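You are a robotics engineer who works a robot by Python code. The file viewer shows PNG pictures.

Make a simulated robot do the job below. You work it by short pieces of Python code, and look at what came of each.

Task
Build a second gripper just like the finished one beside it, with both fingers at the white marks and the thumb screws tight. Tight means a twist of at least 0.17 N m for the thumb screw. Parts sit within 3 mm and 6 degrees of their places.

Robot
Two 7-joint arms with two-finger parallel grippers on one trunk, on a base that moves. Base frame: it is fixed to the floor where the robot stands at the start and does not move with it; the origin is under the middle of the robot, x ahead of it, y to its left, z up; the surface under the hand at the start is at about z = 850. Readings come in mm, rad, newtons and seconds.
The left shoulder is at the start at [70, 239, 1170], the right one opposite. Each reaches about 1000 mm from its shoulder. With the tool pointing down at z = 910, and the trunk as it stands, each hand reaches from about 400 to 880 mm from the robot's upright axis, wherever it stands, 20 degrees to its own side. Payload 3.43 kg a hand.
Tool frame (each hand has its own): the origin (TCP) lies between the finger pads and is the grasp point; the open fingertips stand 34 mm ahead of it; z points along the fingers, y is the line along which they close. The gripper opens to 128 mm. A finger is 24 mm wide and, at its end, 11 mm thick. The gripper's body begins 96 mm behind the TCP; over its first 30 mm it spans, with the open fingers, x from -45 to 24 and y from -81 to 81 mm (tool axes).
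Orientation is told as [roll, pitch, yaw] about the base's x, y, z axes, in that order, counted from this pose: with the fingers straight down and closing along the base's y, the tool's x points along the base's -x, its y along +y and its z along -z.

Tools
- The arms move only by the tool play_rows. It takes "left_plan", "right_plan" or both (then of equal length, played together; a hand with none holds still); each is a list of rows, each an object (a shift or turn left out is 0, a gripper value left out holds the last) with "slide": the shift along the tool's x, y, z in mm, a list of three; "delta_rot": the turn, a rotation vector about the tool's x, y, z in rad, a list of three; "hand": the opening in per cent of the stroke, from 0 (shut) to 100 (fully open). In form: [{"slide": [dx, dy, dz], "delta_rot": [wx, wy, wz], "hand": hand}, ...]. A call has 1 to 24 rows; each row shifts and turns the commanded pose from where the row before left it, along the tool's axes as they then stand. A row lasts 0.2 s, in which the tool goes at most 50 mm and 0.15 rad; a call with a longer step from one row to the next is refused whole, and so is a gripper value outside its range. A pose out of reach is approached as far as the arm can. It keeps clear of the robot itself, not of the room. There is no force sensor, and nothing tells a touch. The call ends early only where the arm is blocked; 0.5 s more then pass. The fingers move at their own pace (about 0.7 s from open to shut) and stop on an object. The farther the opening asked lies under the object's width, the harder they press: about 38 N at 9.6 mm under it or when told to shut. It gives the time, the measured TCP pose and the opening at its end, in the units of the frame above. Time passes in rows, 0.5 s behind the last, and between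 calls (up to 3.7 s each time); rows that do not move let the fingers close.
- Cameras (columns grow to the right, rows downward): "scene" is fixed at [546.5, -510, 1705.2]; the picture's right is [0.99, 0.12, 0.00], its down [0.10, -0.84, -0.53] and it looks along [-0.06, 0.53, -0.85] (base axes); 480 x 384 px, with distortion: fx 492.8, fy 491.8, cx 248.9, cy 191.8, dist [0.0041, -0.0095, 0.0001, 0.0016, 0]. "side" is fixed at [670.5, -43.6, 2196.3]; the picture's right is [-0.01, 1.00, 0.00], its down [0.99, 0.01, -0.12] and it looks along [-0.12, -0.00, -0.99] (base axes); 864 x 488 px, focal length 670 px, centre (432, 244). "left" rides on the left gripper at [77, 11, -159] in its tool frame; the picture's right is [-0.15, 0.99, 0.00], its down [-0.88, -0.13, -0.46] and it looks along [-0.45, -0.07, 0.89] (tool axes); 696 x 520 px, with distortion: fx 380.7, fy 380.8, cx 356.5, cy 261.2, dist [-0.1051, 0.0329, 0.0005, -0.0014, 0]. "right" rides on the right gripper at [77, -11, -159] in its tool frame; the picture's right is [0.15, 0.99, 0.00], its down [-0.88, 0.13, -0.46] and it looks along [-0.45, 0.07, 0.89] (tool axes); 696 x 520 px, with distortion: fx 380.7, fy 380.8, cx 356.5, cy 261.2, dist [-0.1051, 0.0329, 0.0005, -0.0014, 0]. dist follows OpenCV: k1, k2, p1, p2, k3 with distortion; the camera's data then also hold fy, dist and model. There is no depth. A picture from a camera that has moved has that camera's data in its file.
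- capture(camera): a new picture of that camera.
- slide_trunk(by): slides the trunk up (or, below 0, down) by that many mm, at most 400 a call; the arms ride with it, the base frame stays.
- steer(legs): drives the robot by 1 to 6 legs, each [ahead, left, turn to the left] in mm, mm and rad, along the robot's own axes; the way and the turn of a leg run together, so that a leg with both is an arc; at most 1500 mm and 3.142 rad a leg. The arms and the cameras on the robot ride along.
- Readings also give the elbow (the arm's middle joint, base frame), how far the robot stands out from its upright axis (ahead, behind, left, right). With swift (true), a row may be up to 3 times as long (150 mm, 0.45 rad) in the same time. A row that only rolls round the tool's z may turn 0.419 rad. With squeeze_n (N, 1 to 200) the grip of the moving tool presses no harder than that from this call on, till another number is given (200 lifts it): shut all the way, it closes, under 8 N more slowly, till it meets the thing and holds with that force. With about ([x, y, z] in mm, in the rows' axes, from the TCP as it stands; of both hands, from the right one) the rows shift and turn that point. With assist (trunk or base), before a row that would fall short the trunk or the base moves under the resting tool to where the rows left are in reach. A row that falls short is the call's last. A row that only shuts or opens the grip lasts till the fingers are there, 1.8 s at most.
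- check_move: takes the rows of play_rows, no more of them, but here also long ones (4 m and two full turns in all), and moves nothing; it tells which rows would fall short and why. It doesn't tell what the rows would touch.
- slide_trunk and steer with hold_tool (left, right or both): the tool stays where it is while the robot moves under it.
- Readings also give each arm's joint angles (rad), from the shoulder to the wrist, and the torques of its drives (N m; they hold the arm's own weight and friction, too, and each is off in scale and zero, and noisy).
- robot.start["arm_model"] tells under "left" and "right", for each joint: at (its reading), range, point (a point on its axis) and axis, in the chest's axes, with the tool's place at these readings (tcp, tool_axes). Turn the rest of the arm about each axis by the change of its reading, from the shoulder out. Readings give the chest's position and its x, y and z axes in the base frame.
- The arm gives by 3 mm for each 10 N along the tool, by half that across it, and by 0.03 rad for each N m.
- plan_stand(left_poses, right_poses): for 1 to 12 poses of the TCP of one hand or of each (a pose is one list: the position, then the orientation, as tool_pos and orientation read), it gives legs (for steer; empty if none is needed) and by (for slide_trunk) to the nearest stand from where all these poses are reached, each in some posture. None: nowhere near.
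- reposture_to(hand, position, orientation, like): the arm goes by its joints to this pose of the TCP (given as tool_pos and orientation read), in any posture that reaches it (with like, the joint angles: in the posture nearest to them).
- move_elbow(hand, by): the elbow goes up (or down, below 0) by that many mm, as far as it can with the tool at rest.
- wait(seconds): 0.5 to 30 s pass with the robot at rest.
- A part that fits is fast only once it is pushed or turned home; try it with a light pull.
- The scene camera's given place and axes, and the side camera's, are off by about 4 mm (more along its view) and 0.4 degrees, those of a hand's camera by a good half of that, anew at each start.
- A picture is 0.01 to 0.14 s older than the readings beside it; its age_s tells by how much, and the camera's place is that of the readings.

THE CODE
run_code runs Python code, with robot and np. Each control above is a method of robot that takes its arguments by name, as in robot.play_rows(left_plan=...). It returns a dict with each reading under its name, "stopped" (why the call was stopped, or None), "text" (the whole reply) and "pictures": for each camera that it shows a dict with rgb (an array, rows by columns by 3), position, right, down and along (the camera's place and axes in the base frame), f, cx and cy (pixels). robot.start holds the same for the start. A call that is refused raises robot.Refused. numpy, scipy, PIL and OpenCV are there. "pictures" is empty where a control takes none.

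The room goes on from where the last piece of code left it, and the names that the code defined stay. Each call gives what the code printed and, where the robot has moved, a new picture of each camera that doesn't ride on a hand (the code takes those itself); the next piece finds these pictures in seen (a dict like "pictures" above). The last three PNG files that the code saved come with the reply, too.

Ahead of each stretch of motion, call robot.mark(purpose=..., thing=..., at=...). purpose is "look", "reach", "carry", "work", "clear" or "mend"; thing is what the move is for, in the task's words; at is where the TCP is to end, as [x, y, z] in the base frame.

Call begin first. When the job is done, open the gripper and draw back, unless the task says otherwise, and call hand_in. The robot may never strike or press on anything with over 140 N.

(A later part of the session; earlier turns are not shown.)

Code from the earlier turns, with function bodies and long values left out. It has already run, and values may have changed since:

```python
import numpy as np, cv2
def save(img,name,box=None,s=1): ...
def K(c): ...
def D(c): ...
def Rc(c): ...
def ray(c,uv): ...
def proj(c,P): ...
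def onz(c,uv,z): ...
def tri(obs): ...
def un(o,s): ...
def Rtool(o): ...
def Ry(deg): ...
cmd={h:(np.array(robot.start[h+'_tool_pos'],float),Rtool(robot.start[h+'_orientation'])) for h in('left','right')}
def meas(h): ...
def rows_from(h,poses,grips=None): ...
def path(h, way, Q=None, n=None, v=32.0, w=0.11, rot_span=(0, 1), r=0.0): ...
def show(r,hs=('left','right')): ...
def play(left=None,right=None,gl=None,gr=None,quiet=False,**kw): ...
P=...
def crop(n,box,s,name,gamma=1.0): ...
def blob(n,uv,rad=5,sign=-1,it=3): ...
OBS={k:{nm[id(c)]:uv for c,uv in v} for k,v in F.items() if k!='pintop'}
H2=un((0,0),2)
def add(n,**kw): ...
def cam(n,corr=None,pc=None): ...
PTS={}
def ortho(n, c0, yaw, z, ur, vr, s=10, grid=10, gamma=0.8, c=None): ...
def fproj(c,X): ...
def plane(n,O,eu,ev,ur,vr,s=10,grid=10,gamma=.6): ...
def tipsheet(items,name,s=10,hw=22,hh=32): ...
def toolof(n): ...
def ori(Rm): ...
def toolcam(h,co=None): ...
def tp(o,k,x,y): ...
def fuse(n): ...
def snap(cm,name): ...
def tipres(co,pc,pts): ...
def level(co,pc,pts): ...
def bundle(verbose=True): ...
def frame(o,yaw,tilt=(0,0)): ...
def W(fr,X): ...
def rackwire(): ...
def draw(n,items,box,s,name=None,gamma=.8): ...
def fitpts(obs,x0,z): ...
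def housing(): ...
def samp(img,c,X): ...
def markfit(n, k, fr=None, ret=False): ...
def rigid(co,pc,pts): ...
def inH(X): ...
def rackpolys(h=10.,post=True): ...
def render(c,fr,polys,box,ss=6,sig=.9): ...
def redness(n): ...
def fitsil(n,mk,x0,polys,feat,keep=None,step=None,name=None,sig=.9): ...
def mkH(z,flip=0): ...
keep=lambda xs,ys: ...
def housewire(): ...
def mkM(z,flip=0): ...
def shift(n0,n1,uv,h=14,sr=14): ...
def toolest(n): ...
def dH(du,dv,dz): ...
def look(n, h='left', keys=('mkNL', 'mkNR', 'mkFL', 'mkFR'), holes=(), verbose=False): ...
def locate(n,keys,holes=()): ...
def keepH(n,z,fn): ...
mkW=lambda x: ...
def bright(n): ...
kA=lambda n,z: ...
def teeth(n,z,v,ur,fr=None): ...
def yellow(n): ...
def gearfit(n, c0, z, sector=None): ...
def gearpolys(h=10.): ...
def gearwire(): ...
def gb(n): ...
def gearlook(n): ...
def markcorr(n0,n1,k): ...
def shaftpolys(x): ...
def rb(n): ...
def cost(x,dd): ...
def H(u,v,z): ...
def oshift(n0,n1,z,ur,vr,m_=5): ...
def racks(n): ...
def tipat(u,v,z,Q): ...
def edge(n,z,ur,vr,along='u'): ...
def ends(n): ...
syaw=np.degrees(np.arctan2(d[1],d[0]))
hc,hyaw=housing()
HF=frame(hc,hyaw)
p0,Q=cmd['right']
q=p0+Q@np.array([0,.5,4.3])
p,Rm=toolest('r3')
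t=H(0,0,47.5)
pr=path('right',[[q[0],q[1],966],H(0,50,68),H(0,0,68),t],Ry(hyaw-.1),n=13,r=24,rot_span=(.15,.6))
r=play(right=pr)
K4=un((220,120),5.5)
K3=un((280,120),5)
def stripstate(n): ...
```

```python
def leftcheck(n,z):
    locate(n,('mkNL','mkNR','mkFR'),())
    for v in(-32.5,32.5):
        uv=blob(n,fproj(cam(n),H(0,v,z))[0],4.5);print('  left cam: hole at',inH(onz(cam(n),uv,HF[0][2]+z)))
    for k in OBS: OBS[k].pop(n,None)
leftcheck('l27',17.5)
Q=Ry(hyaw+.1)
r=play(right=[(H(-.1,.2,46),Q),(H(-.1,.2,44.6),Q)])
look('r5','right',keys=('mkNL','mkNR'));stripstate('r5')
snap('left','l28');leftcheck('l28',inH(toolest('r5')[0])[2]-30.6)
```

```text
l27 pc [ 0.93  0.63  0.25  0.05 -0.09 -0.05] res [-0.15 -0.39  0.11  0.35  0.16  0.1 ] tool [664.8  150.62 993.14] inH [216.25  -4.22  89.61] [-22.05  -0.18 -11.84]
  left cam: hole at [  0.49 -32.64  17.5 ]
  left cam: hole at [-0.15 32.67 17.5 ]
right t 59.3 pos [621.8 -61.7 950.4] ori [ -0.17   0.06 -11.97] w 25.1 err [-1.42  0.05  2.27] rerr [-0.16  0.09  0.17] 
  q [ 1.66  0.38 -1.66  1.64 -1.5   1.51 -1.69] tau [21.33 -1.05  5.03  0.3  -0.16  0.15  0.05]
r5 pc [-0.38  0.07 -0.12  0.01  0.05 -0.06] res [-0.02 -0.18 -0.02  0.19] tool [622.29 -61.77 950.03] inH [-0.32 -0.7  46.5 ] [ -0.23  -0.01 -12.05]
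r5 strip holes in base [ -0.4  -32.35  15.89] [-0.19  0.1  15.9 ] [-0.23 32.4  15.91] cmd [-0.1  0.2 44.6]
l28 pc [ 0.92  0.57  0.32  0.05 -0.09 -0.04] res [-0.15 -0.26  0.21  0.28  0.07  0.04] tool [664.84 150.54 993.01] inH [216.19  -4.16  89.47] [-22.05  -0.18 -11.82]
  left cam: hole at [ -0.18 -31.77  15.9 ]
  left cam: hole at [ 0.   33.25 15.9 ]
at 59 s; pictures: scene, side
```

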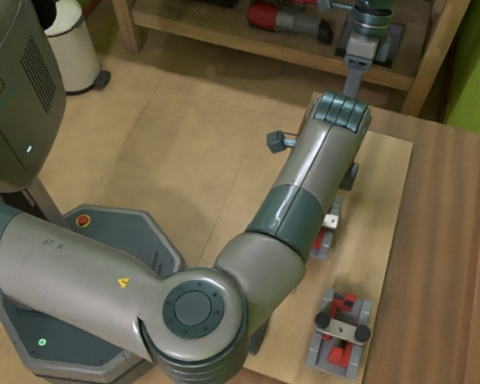

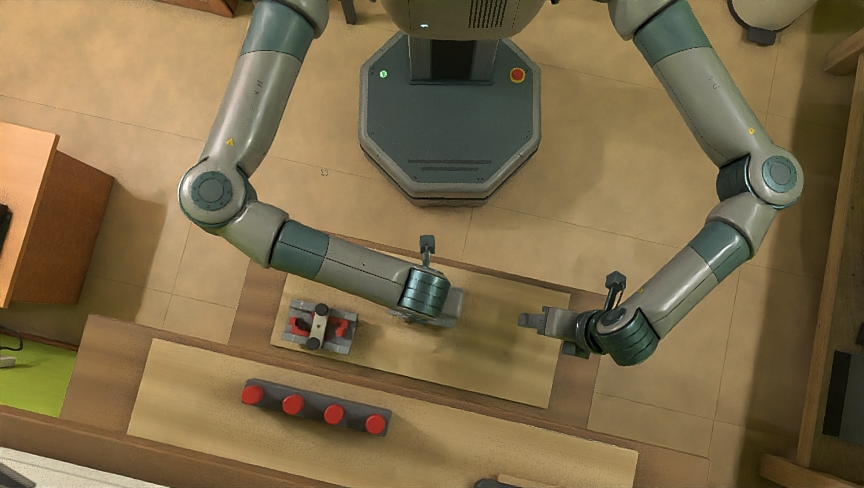

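```python
Q=Ry(hyaw)
r=play(right=[(H(0,-.1,z),Q) for z in(43,41.2,39.5,38,37)])
look('r6','right',keys=('mkNL','mkNR'));stripstate('r6')
snap('left','l29');leftcheck('l29',inH(toolest('r6')[0])[2]-30.6)
crop('r6',(220,120,490,320),5.5,'b.png',.8);crop('l29',(90,130,270,260),7,'a.png',.8)
```

```text
right t 60.5 pos [620.5 -62.1 942. ] ori [ -0.17  -0.29 -11.86] w 25.1 err [-2.45 -0.51  1.47] rerr [-0.23 -0.24  0.39] 
  q [ 1.65  0.38 -1.66  1.64 -1.51  1.5  -1.68] tau [19.9   0.27  3.96  0.93  0.47  0.37  0.17]
r6 pc [ 0.44  0.31 -0.64  0.01 -0.04 -0.02] res [-0.12 -0.03  0.16  0.05] tool [621.14 -61.29 942.01] inH [-0.09 -1.93 38.47] [ -0.15  -0.3  -11.89]
r6 strip holes in base [ -0.22 -33.42   7.71] [ 0.08 -0.97  7.88] [ 0.13 31.33  8.05] cmd [-0.  -0.1 37. ]
l29 pc [ 0.68  0.32  0.58  0.05 -0.14 -0.  ] res [ 0.14  0.   -0.04  0.08  0.02 -0.04] tool [664.74 150.41 992.72] inH [216.04  -4.23  89.18] [-22.03  -0.17 -11.77]
  left cam: hole at [ -0.15 -32.57   7.87]
  left cam: hole at [ 0.05 32.44  7.87]
at 61 s; pictures: scene, side, b.png, a.png
```

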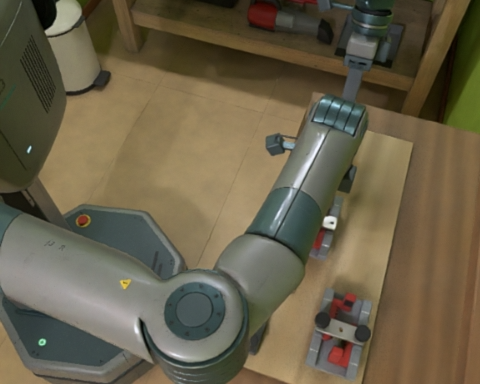

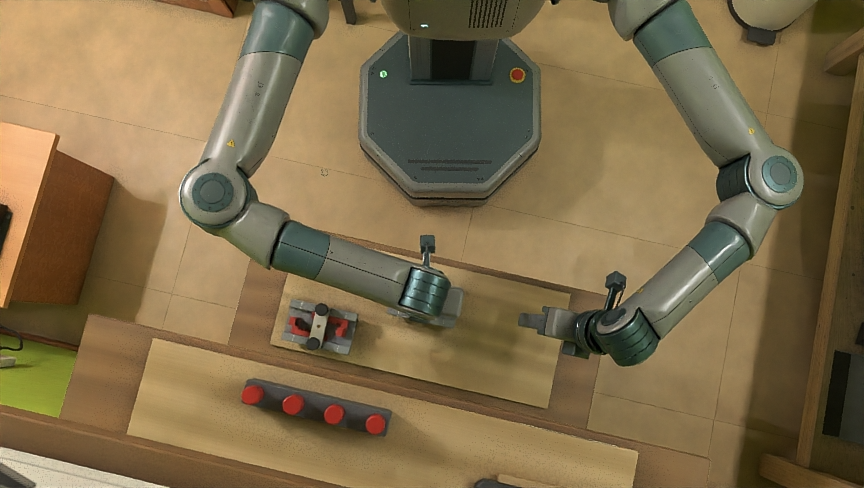

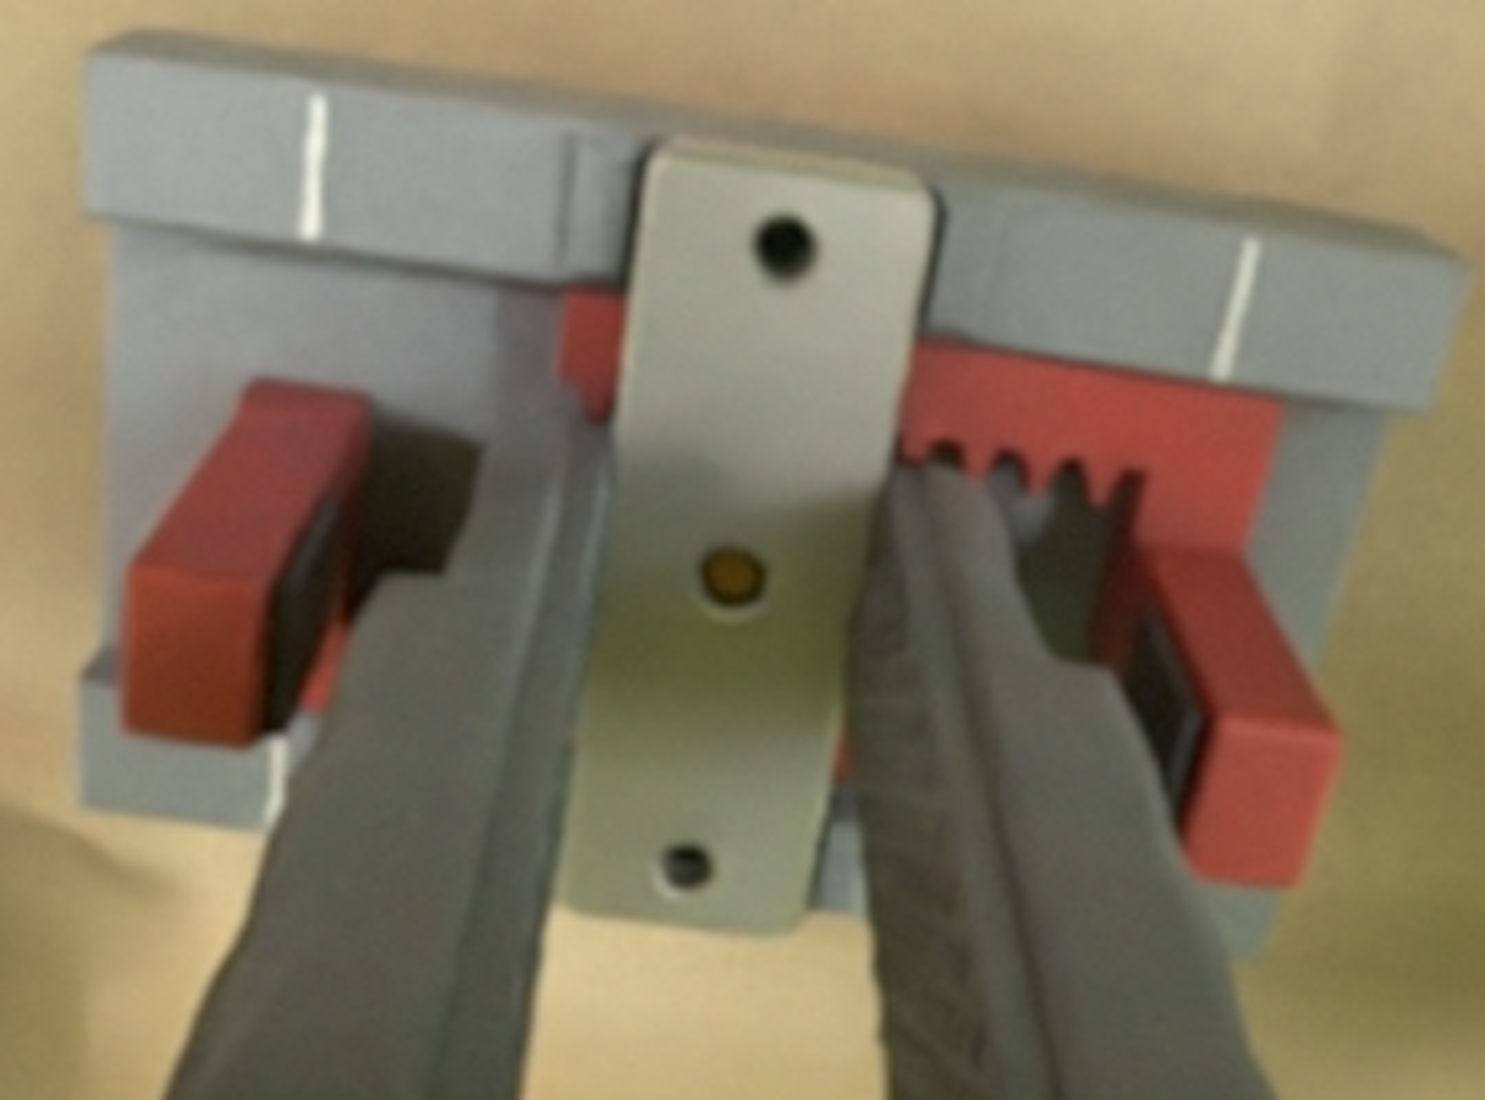

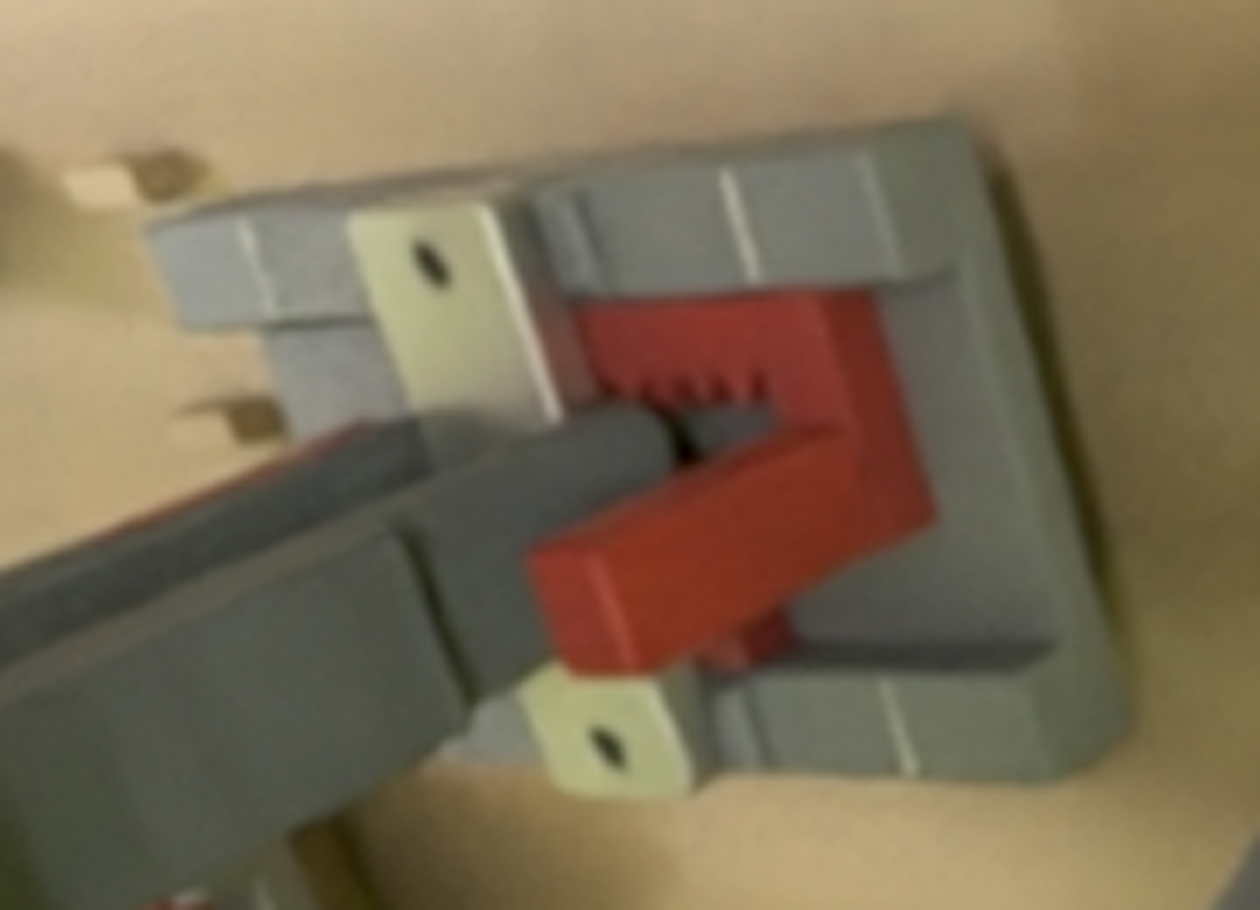

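```python
r=play(right=[(H(0,-.2,37.9),Q),(H(0,-.2,38.1),Q)])
look('r7','right',keys=('mkNL','mkNR'));stripstate('r7')
snap('left','l30');leftcheck('l30',inH(toolest('r7')[0])[2]-30.6)
save(np.hstack([ortho(n,hc,hyaw,hc[2],(-25,25),(-50,-20),14,5,.8) for n in('r6','r7')]),'a.png')
for k in('scrA','scrB'): print(k,PTS[k],inH(PTS[k]))
crop('l10',(15,130,180,220),9,'b.png',.6)
```

```text
right t 61.2 pos [620.4 -62.  942.1] ori [ -0.17  -0.29 -11.86] w 25.1 err [-2.45 -0.43  0.47] rerr [-0.23 -0.24  0.39] 
  q [ 1.65  0.38 -1.66  1.64 -1.51  1.5  -1.68] tau [20.38  0.22  4.93  1.43  0.7   0.21  0.17]
r7 pc [ 0.45  0.26 -0.24  0.02 -0.03 -0.03] res [-0.03 -0.05  0.07  0.07] tool [621.24 -61.17 941.68] inH [ 0.05 -1.86 38.15] [ -0.18  -0.31 -11.92]
r7 strip holes in base [ -0.08 -33.35   7.38] [ 0.21 -0.9   7.55] [ 0.24 31.4   7.72] cmd [-0.  -0.2 38.1]
l30 pc [ 0.82  0.51  0.31  0.05 -0.1  -0.02] res [-0.06 -0.21  0.05  0.19  0.12  0.07] tool [664.7  150.5  993.01] inH [216.12  -4.29  89.48] [-22.05  -0.17 -11.81]
  left cam: hole at [  0.3  -32.73   7.55]
  left cam: hole at [ 0.03 32.37  7.55]
scrA [ 531.85 -292.4   894.61] [-244.88  -40.16   -8.92]
scrB [ 543.39 -238.75  894.25] [-190.    -40.27   -9.28]
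at 61 s; pictures: scene, side, a.png, b.png
```

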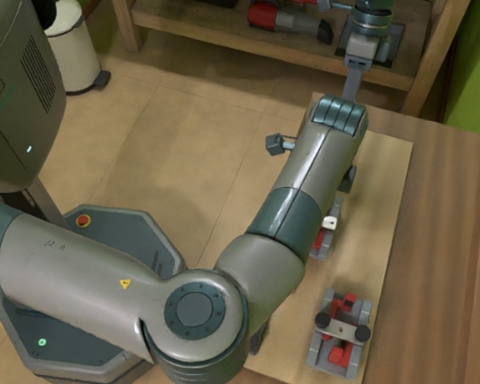

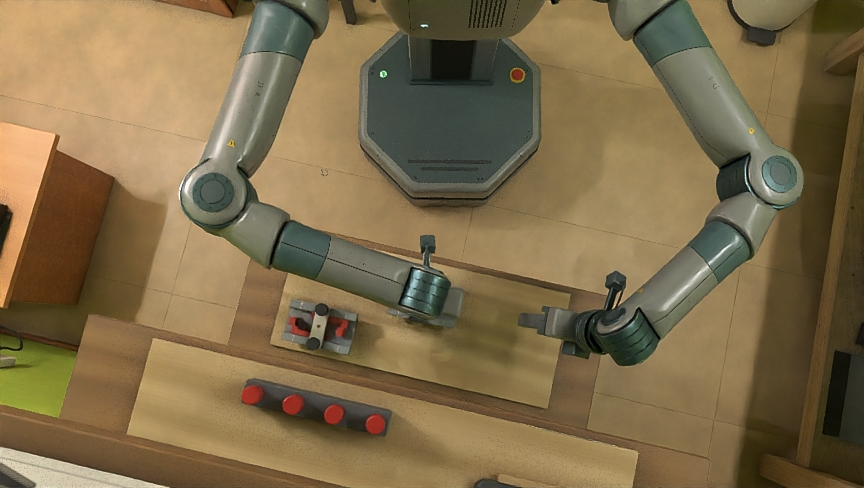

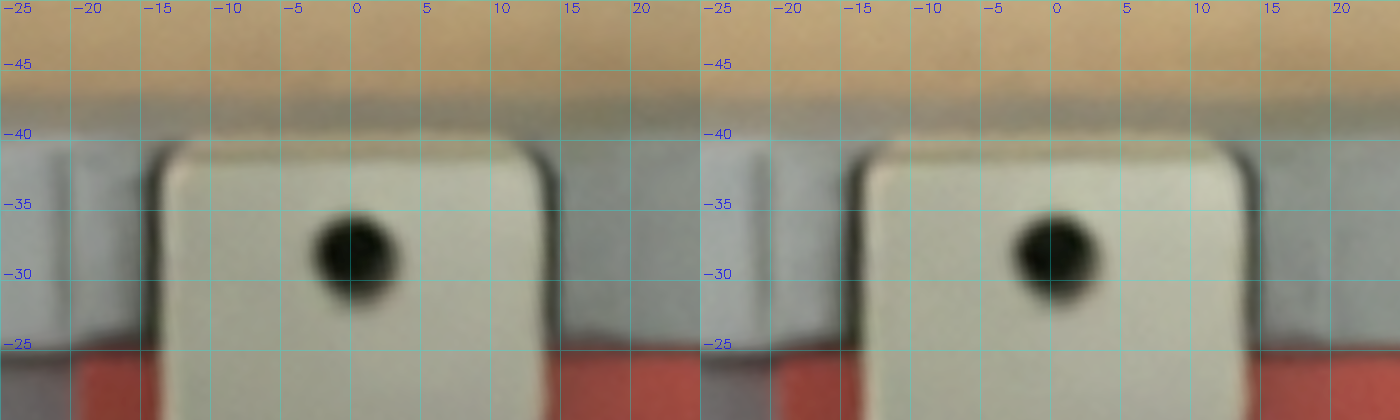

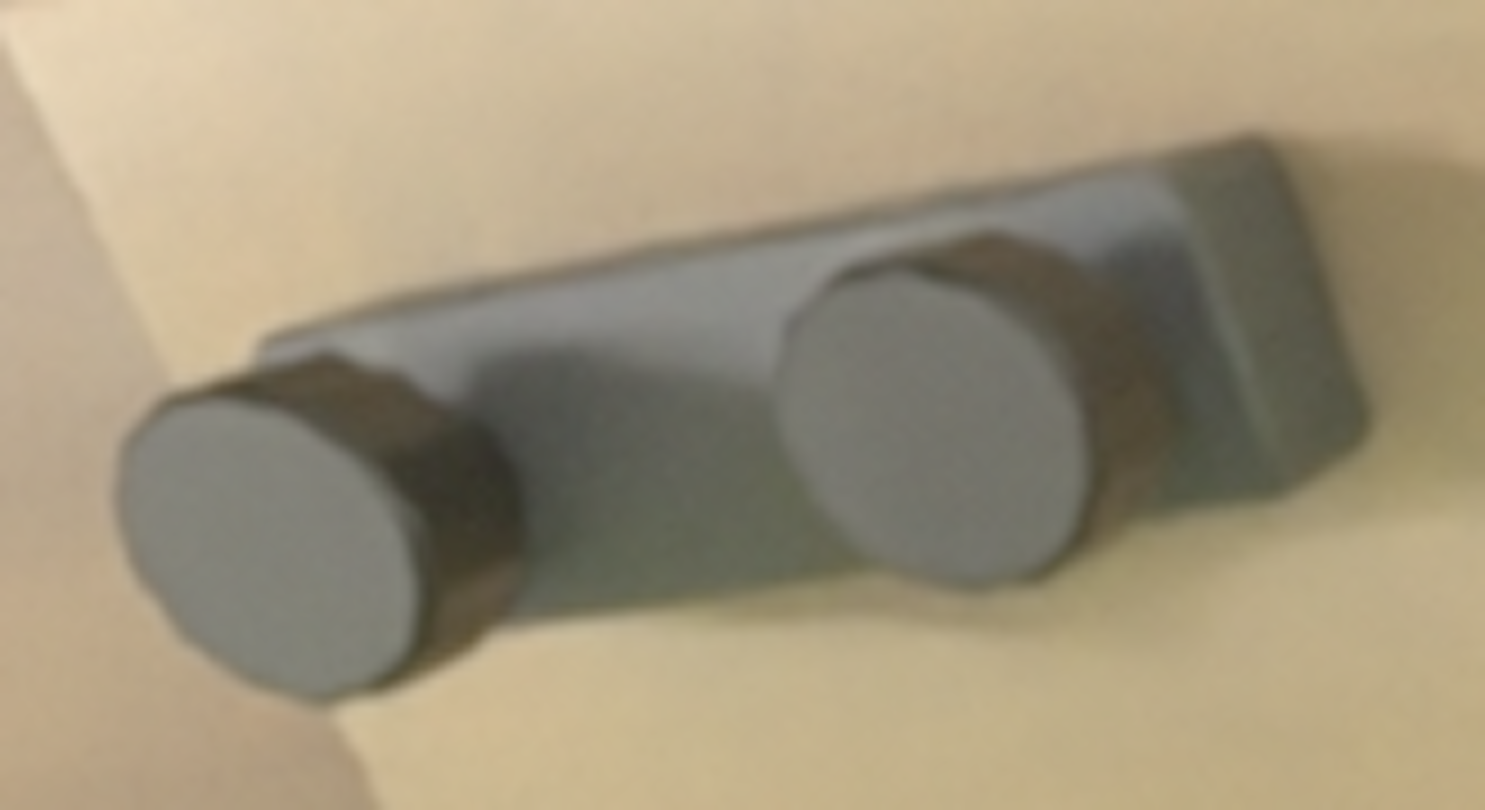

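```python
robot.mark(purpose='clear',thing='cover strip',at=list(map(float,H(0,0,95))))
r=play(right=[(H(0,-.6,38.5),Q)],gr=38,quiet=True)
look('r8','right',keys=('mkNL','mkNR'))
snap('left','l31');leftcheck('l31',7.6)
for v in(-32.5,32.5): print(inH(onz(cam('r8'),blob('r8',fproj(cam('r8'),H(0,v,7.6))[0],9),hc[2]+7.6)))
crop('r8',(220,120,490,320),5,'b.png',.8)
g=np.array([543.4,-238.8,918.5])
robot.mark(purpose='reach',thing='first thumb screw',at=list(map(float,g)))
pr=path('right',[H(0,-.6,106),H(-70,-15,100),[g[0],g[1],975],g],Ry(40),n=16,r=22,rot_span=(.25,.85))
for a,A in pr: print(inH(a),ori(A)[2])
print(robot.check_move(right_plan=rows_from('right',pr))['text'])
```

```text
r8 pc [ 0.81 -0.54 -0.16 -0.04 -0.04 -0.09] res [ 0.06 -0.23  0.01  0.19] tool [620.32 -61.64 942.52] inH [-0.6  -2.66 38.99] [  0.28  -0.03 -11.93]
l31 pc [ 0.66  0.17  0.32  0.01 -0.09 -0.  ] res [-0.08 -0.06  0.06  0.17  0.12 -0.1 ] tool [664.27 150.51 993.  ] inH [216.04  -4.71  89.47] [-22.07  -0.19 -11.81]
  left cam: hole at [  0.55 -33.21   7.6 ]
  left cam: hole at [ 0.14 32.03  7.6 ]
[ -0.07 -33.34   7.6 ]
[ 0.37 31.66  7.6 ]
[-0.   -0.6  49.79] -12.246911104609637
[-0.   -0.6  64.22] -12.246911104609637
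[-0.   -0.6  81.34] -12.246911104609637
[-4.89 -1.61 99.5 ] -12.246911104609637
[-24.4   -5.62 103.91] -10.312312752347479
[-46.36 -10.14 102.03] -3.913256664095731
[-69.12 -14.84  99.33] 2.7409112947839973
[-92.03 -19.63  94.76] 9.522635188977706
[-114.76  -24.41   89.36] 16.30435908317143
[-137.06  -29.1    84.06] 22.95852704205116
[-158.51  -33.62   78.96] 29.357583130302906
[-178.25  -37.77   72.86] 35.37397141261268
[-189.14  -40.06   57.73] 40.0
[-190.05  -40.25   40.69] 40.0
[-190.05  -40.25   26.26] 40.0
[-190.05  -40.25   14.97] 40.0
every row is in reach
at 62 s; pictures: scene, side, b.png
```

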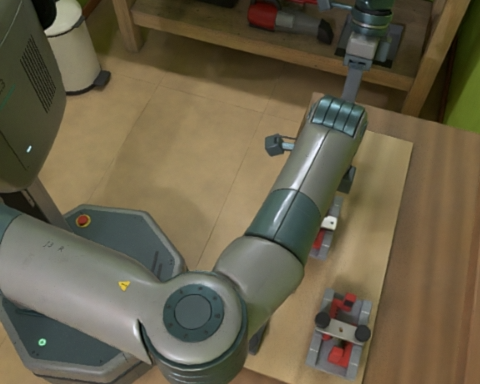

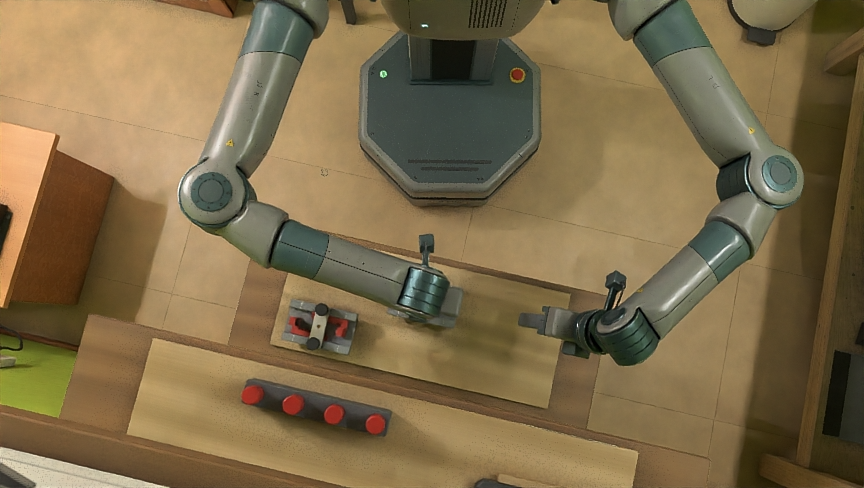

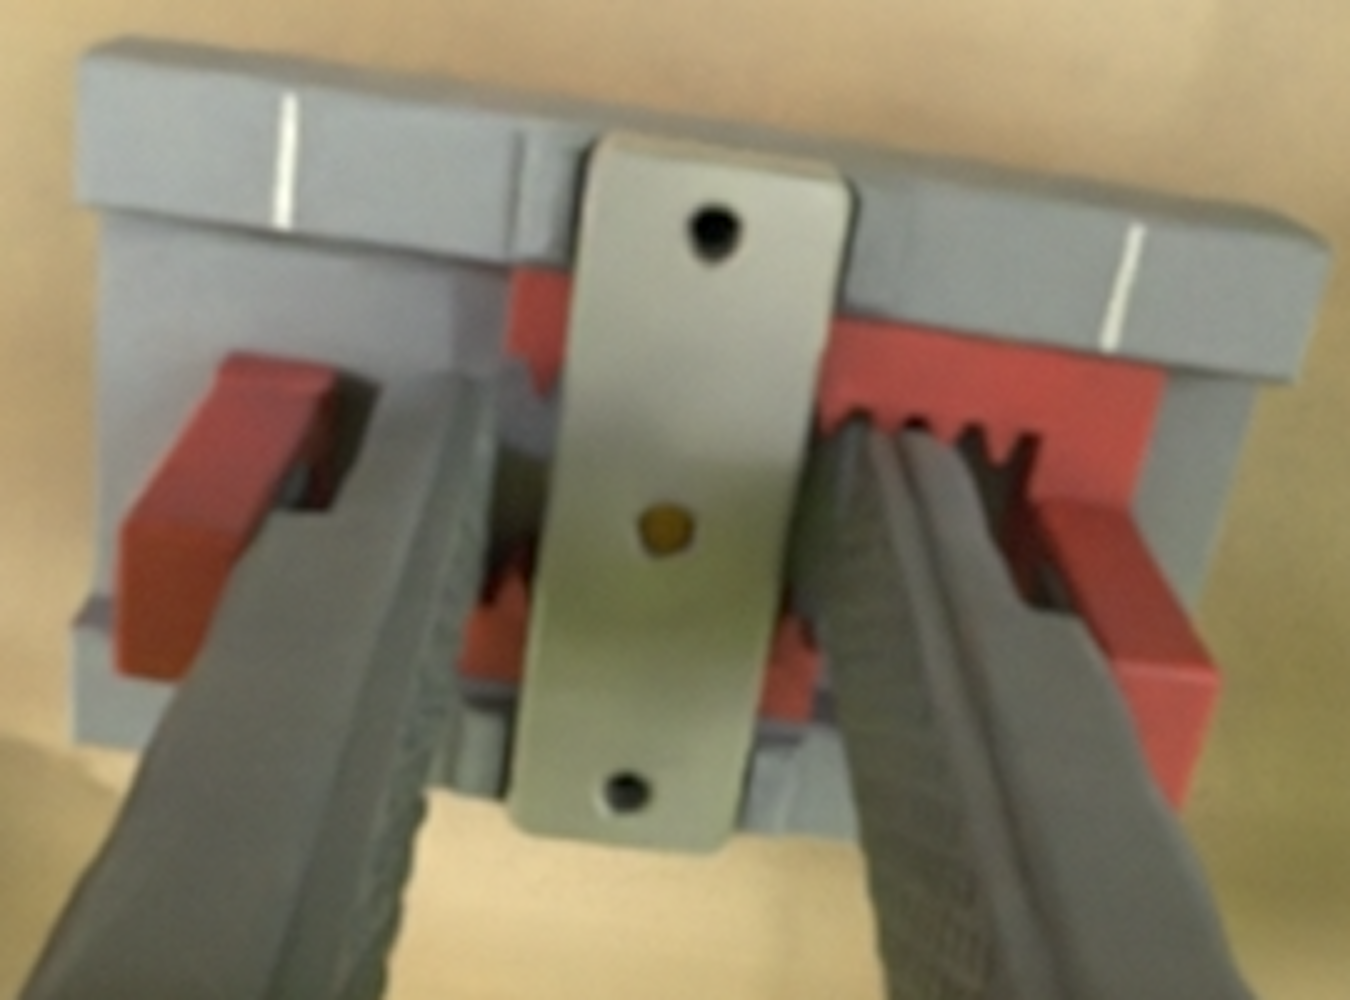

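```python
r=play(right=pr)
snap('right','r9');print(P['r9']['tool'][0]);save(P['r9']['rgb'],'r.png',None,2)
snap('left','l32');crop('l32',(90,130,270,260),7,'a.png',.8)
```

```text
right t 66.1 pos [ 542.8 -238.7  918.4] ori [ 0.23  0.   39.99] w 37.8 err [-0.6  0.1 -0.1] rerr [ 0.18  0.15 -0.01] 
  q [ 1.58  0.84 -1.64  2.02 -1.6   1.51 -2.66] tau [16.94 -0.96  4.99  1.31 -0.14  0.29  0.31]
[ 542.85 -238.48  918.39]
at 66 s; pictures: scene, side, r.png, a.png
```

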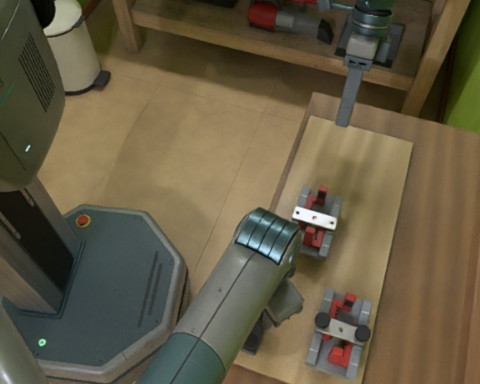

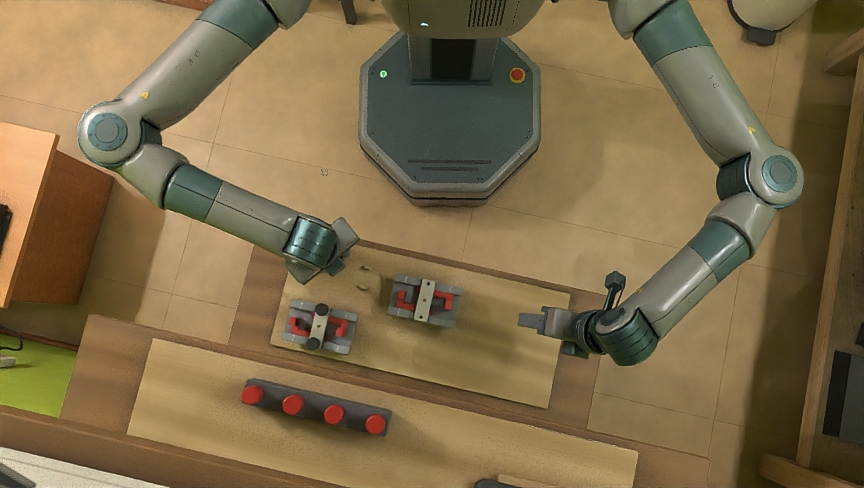

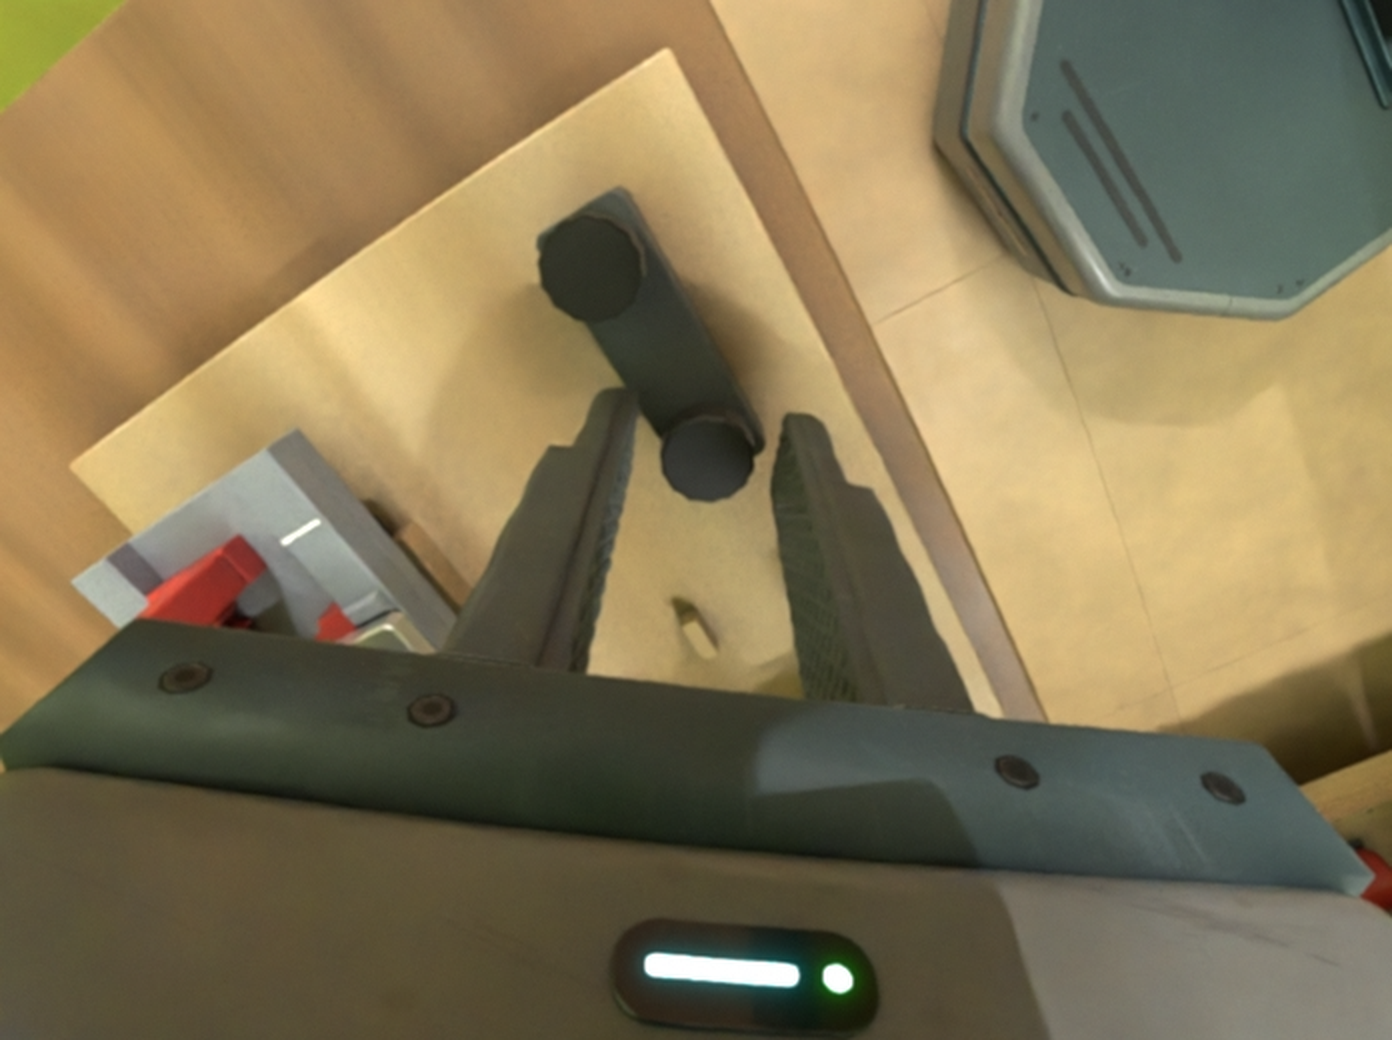

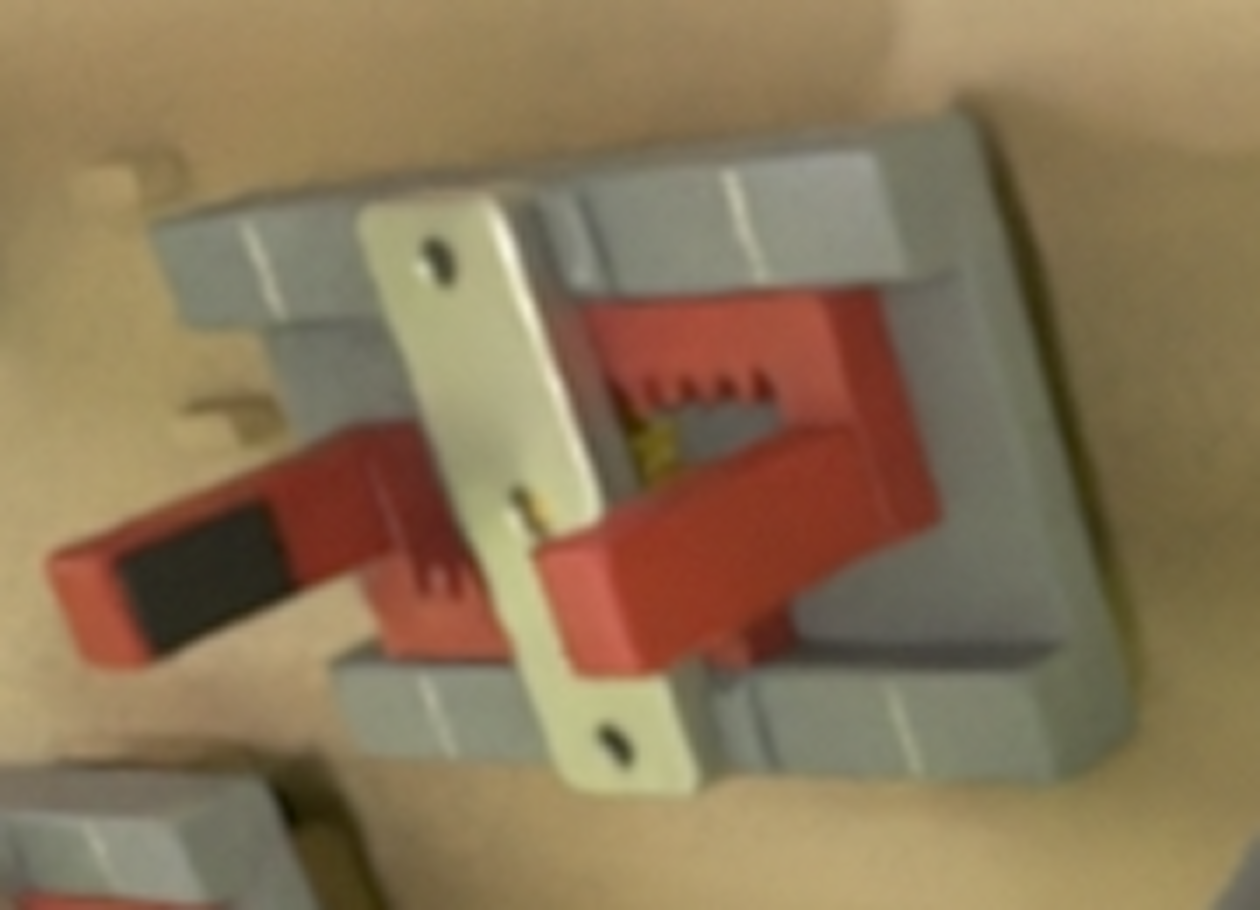

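```python
add('r9',brdNL=H2(667,46),brdFL=H2(69,464),mmNL=markfit('r9','mmNL'),mcFL=H2(71,581))
def toolview(n,zt,r_=20,s=18,gamma=.55):
    p,Rm=toolest(n);return plane(n,p+Rm[:,2]*zt,Rm[:,1],-Rm[:,0],(-r_,r_),(-r_,r_),s,5,gamma)
add('r9',scrA=H2(590,269),scrB=H2(707,461));add('l10',scrA=un((15,130),9)(268,552),scrB=un((15,130),9)(933,430),brdNL=H2(29,262),mmNL=markfit('l10','mmNL'),mmNR=markfit('l10','mmNR'))
OBS['mscrN']['l10']=H2(310,671);OBS['mscrN']['l5']=un((0,280),7)(325,480)
bundle(['scrA','scrB','mscrN','mscrF','mmNL','brdNL','mkNL'])
hc,hyaw=housing();HF=frame(hc,hyaw);print(hc,hyaw)
p,Rm=toolest('r9');print(p,Rm.T@(PTS['scrB']-p))
save(np.hstack([toolview('r9',p[2]-PTS['scrB'][2]),ortho('r9',PTS['scrA'],40,PTS['scrA'][2],(-20,20),(-20,20),18,5,.55)]),'a.png')
```

```text
left [ 2.48  1.   -1.29 -0.06 -0.17  0.09]
right [ 1.26  1.66  1.81  0.37 -0.11 -0.12]
side [ 0.25 -1.28 -1.64 -0.02  0.09 -0.22]
scene [ 2.97  1.05  0.65  0.12 -0.45  0.01]
l0 [0.11 0.34 0.13 0.1  0.02 0.07]
l1 [ 0.02 -0.23  0.09  0.04 -0.    0.  ]
l10 [ 0.09  0.51  0.43  0.01  0.01 -0.03]
l11 [-0.33  0.11 -0.13  0.01  0.04 -0.04]
l15 [ 0.31 -0.46 -0.17 -0.05 -0.02 -0.04]
l2 [-0.08 -0.15 -0.01 -0.02 -0.01  0.04]
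l26 [ 0.62 -0.49  0.26 -0.08 -0.15 -0.04]
l3 [ 0.25  0.12 -0.69 -0.02  0.04 -0.04]
l4 [-0.96  0.04  0.28  0.08  0.1   0.  ]
l5 [ 0.25  0.07 -0.33 -0.07 -0.04 -0.  ]
l6 [-0.17  0.26 -0.13  0.03  0.    0.06]
l9 [-0.73 -0.37 -0.16 -0.07  0.01  0.05]
r0 [ 0.17  0.05 -0.1   0.02 -0.05  0.04]
r1 [ 0.43  0.08  0.32 -0.03 -0.04 -0.02]
r2 [-0.51 -0.46 -0.52 -0.03  0.02  0.01]
r3 [ 0.1  -0.48  0.28 -0.03 -0.03 -0.02]
r4 [-0.02  0.14 -0.13  0.01  0.01 -0.02]
r5 [-0.4   0.1   0.02  0.01  0.05 -0.01]
r6 [ 0.33  0.26 -0.26  0.02 -0.04  0.  ]
r7 [ 0.34  0.26 -0.04  0.03 -0.04 -0.01]
r8 [ 0.69 -0.44 -0.05 -0.04 -0.06 -0.04]
r9 [-0.62 -0.4   0.09 -0.02  0.11  0.03]
scrA [ 531.52 -292.3   895.24] s0:0.1 c0:0.2 r0:0.2 r9:0.2 l10:0.3
scrB [ 543.31 -238.51  895.43] s0:0.1 c0:0.1 r0:0.3 r9:0.2 l10:0.1
mscrN [ 641.16 -255.23  931.18] s0:0.3 c0:0.3 r0:0.4 l10:1.1 l5:1.8
mscrF [ 705.77 -268.9   929.2 ] s0:0.2 c0:0.6 r0:0.4 l0:0.2 r1:0.1
mkNL [582.01 -97.77 903.96] s0:0.1 c0:0.4 l0:0.6 r0:0.5 l5:0.4 l6:0.1 l10:0.3 l11:0.1 l15:0.2 l26:0.1 r4:0.2 r5:0.1 r6:0.2 r7:0.1 r8:0.3
brdNL [ 485.85 -317.88  858.26] s0:0.3 c0:0.2 r0:0.9 r9:0.2 l10:0.2
mmNL [ 633.43 -298.36  904.12] r1:0.2 r0:0.2 c0:0.4 s0:0.3 l5:0.3 r9:1.0 l10:0.3
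[622.91 -61.6  903.97] -12.231747346626227
[ 543.32 -239.39  918.1 ] [-0.58  0.66 22.67]
at 66 s; pictures: a.png
```

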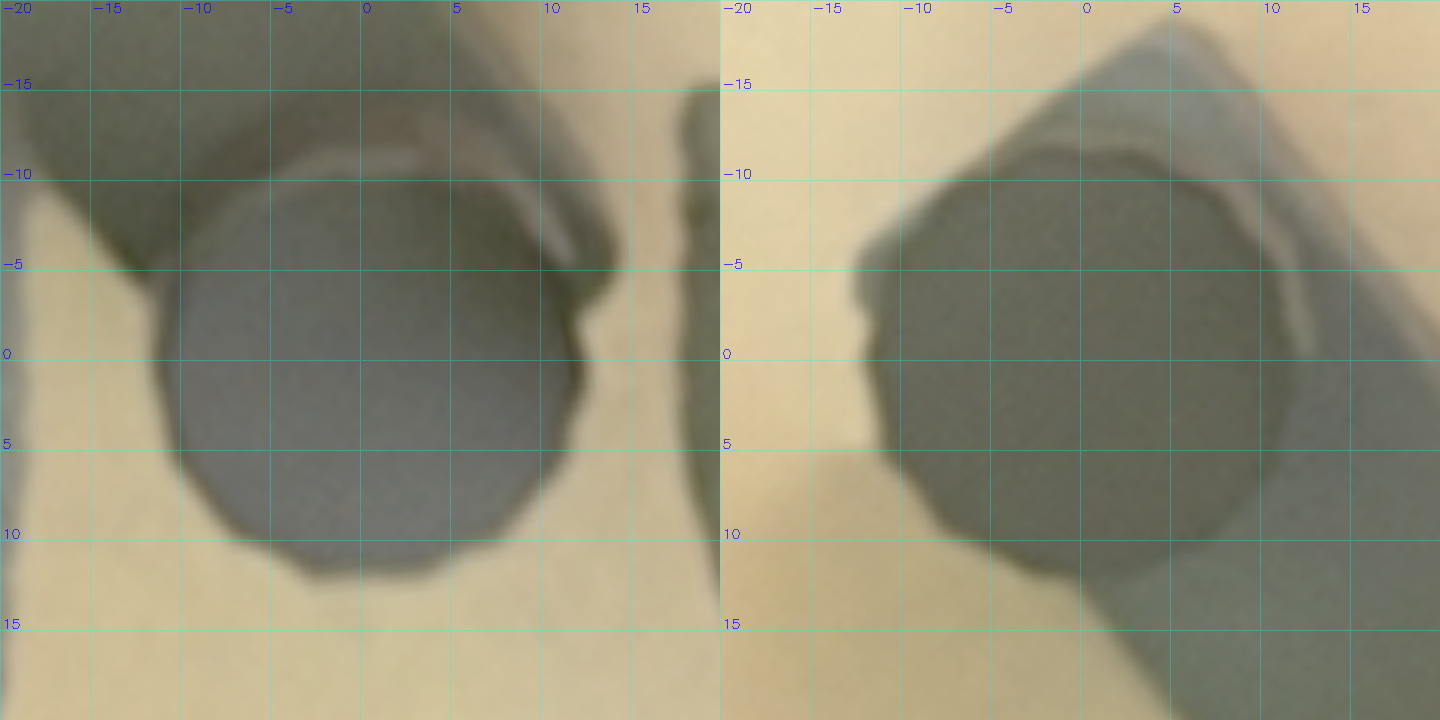

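```python
p0,Q=cmd['right'];q=p0+Q@np.array([-.3,.5,0])
r=play(right=[(q,Q),(q,Q)],gr=[None,0],squeeze_n=16)
snap('right','r10');save(toolview('r10',22.7),'a.png')
assert 21<r['right_grip_width']<26
robot.mark(purpose='carry',thing='first thumb screw to the near hole',at=list(map(float,H(0,-32.5,58))))
first=[(q+[0,0,z],Q) for z in(4,11,21)]
kc=cmd['right'];cmd['right']=first[-1]
pr=first+path('right',[[q[0],q[1],1000],H(0,-32.8,98),H(0,-32.8,70)],Ry(50),n=12,r=20,rot_span=(.2,.8));cmd['right']=kc
for a,A in pr: print(inH(a),ori(A)[2])
r=play(right=pr)
snap('right','r11');save(P['r11']['rgb'],'r.png',None,2)
snap('left','l33');crop('l33',(60,120,270,260),7,'b.png',.7)
```

```text
right t 67.4 pos [ 542.6 -238.2  918.4] ori [-0.06 -0.17 39.88] w 23.7 err [-0.71  0.02 -0.1 ] rerr [ 0.07 -0.17 -0.12] 
  q [ 1.58  0.84 -1.64  2.02 -1.6   1.51 -2.65] tau [17.38 -0.43  4.86  0.98 -0.17  0.2   0.16]
[-189.48  -40.37   18.53] 40.0
[-189.48  -40.37   25.53] 40.0
[-189.48  -40.37   35.53] 40.0
[-189.48  -40.37   49.08] 40.0
[-189.48  -40.37   67.19] 40.0
[-186.51  -40.25   88.43] 40.05208333333333
[-164.6   -39.38   96.29] 41.604938271604944
[-138.29  -38.33   96.56] 43.27353395061728
[-111.07  -37.24   96.84] 45.0
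[-83.84 -36.15  97.13] 46.726466049382715
[-57.53 -35.1   97.4 ] 48.39506172839505
[-33.05 -34.12  97.66] 49.94791666666665
[-11.42 -33.26  96.64] 50.0
[ -0.49 -32.82  83.52] 50.0
[  0.  -32.8  70. ] 50.0
right t 71.6 pos [590.6 -54.5 975. ] ori [-0.06 -0.17 50.13] w 23.7 err [-0.25  0.15  1.03] rerr [ 0.1  -0.15  0.13] 
  q [ 1.67  0.4  -1.59  1.74 -1.49  1.57 -2.67] tau [19.75  0.12  5.15  0.14 -0.01  0.29  0.09]
at 72 s; pictures: scene, side, a.png, r.png, b.png
```

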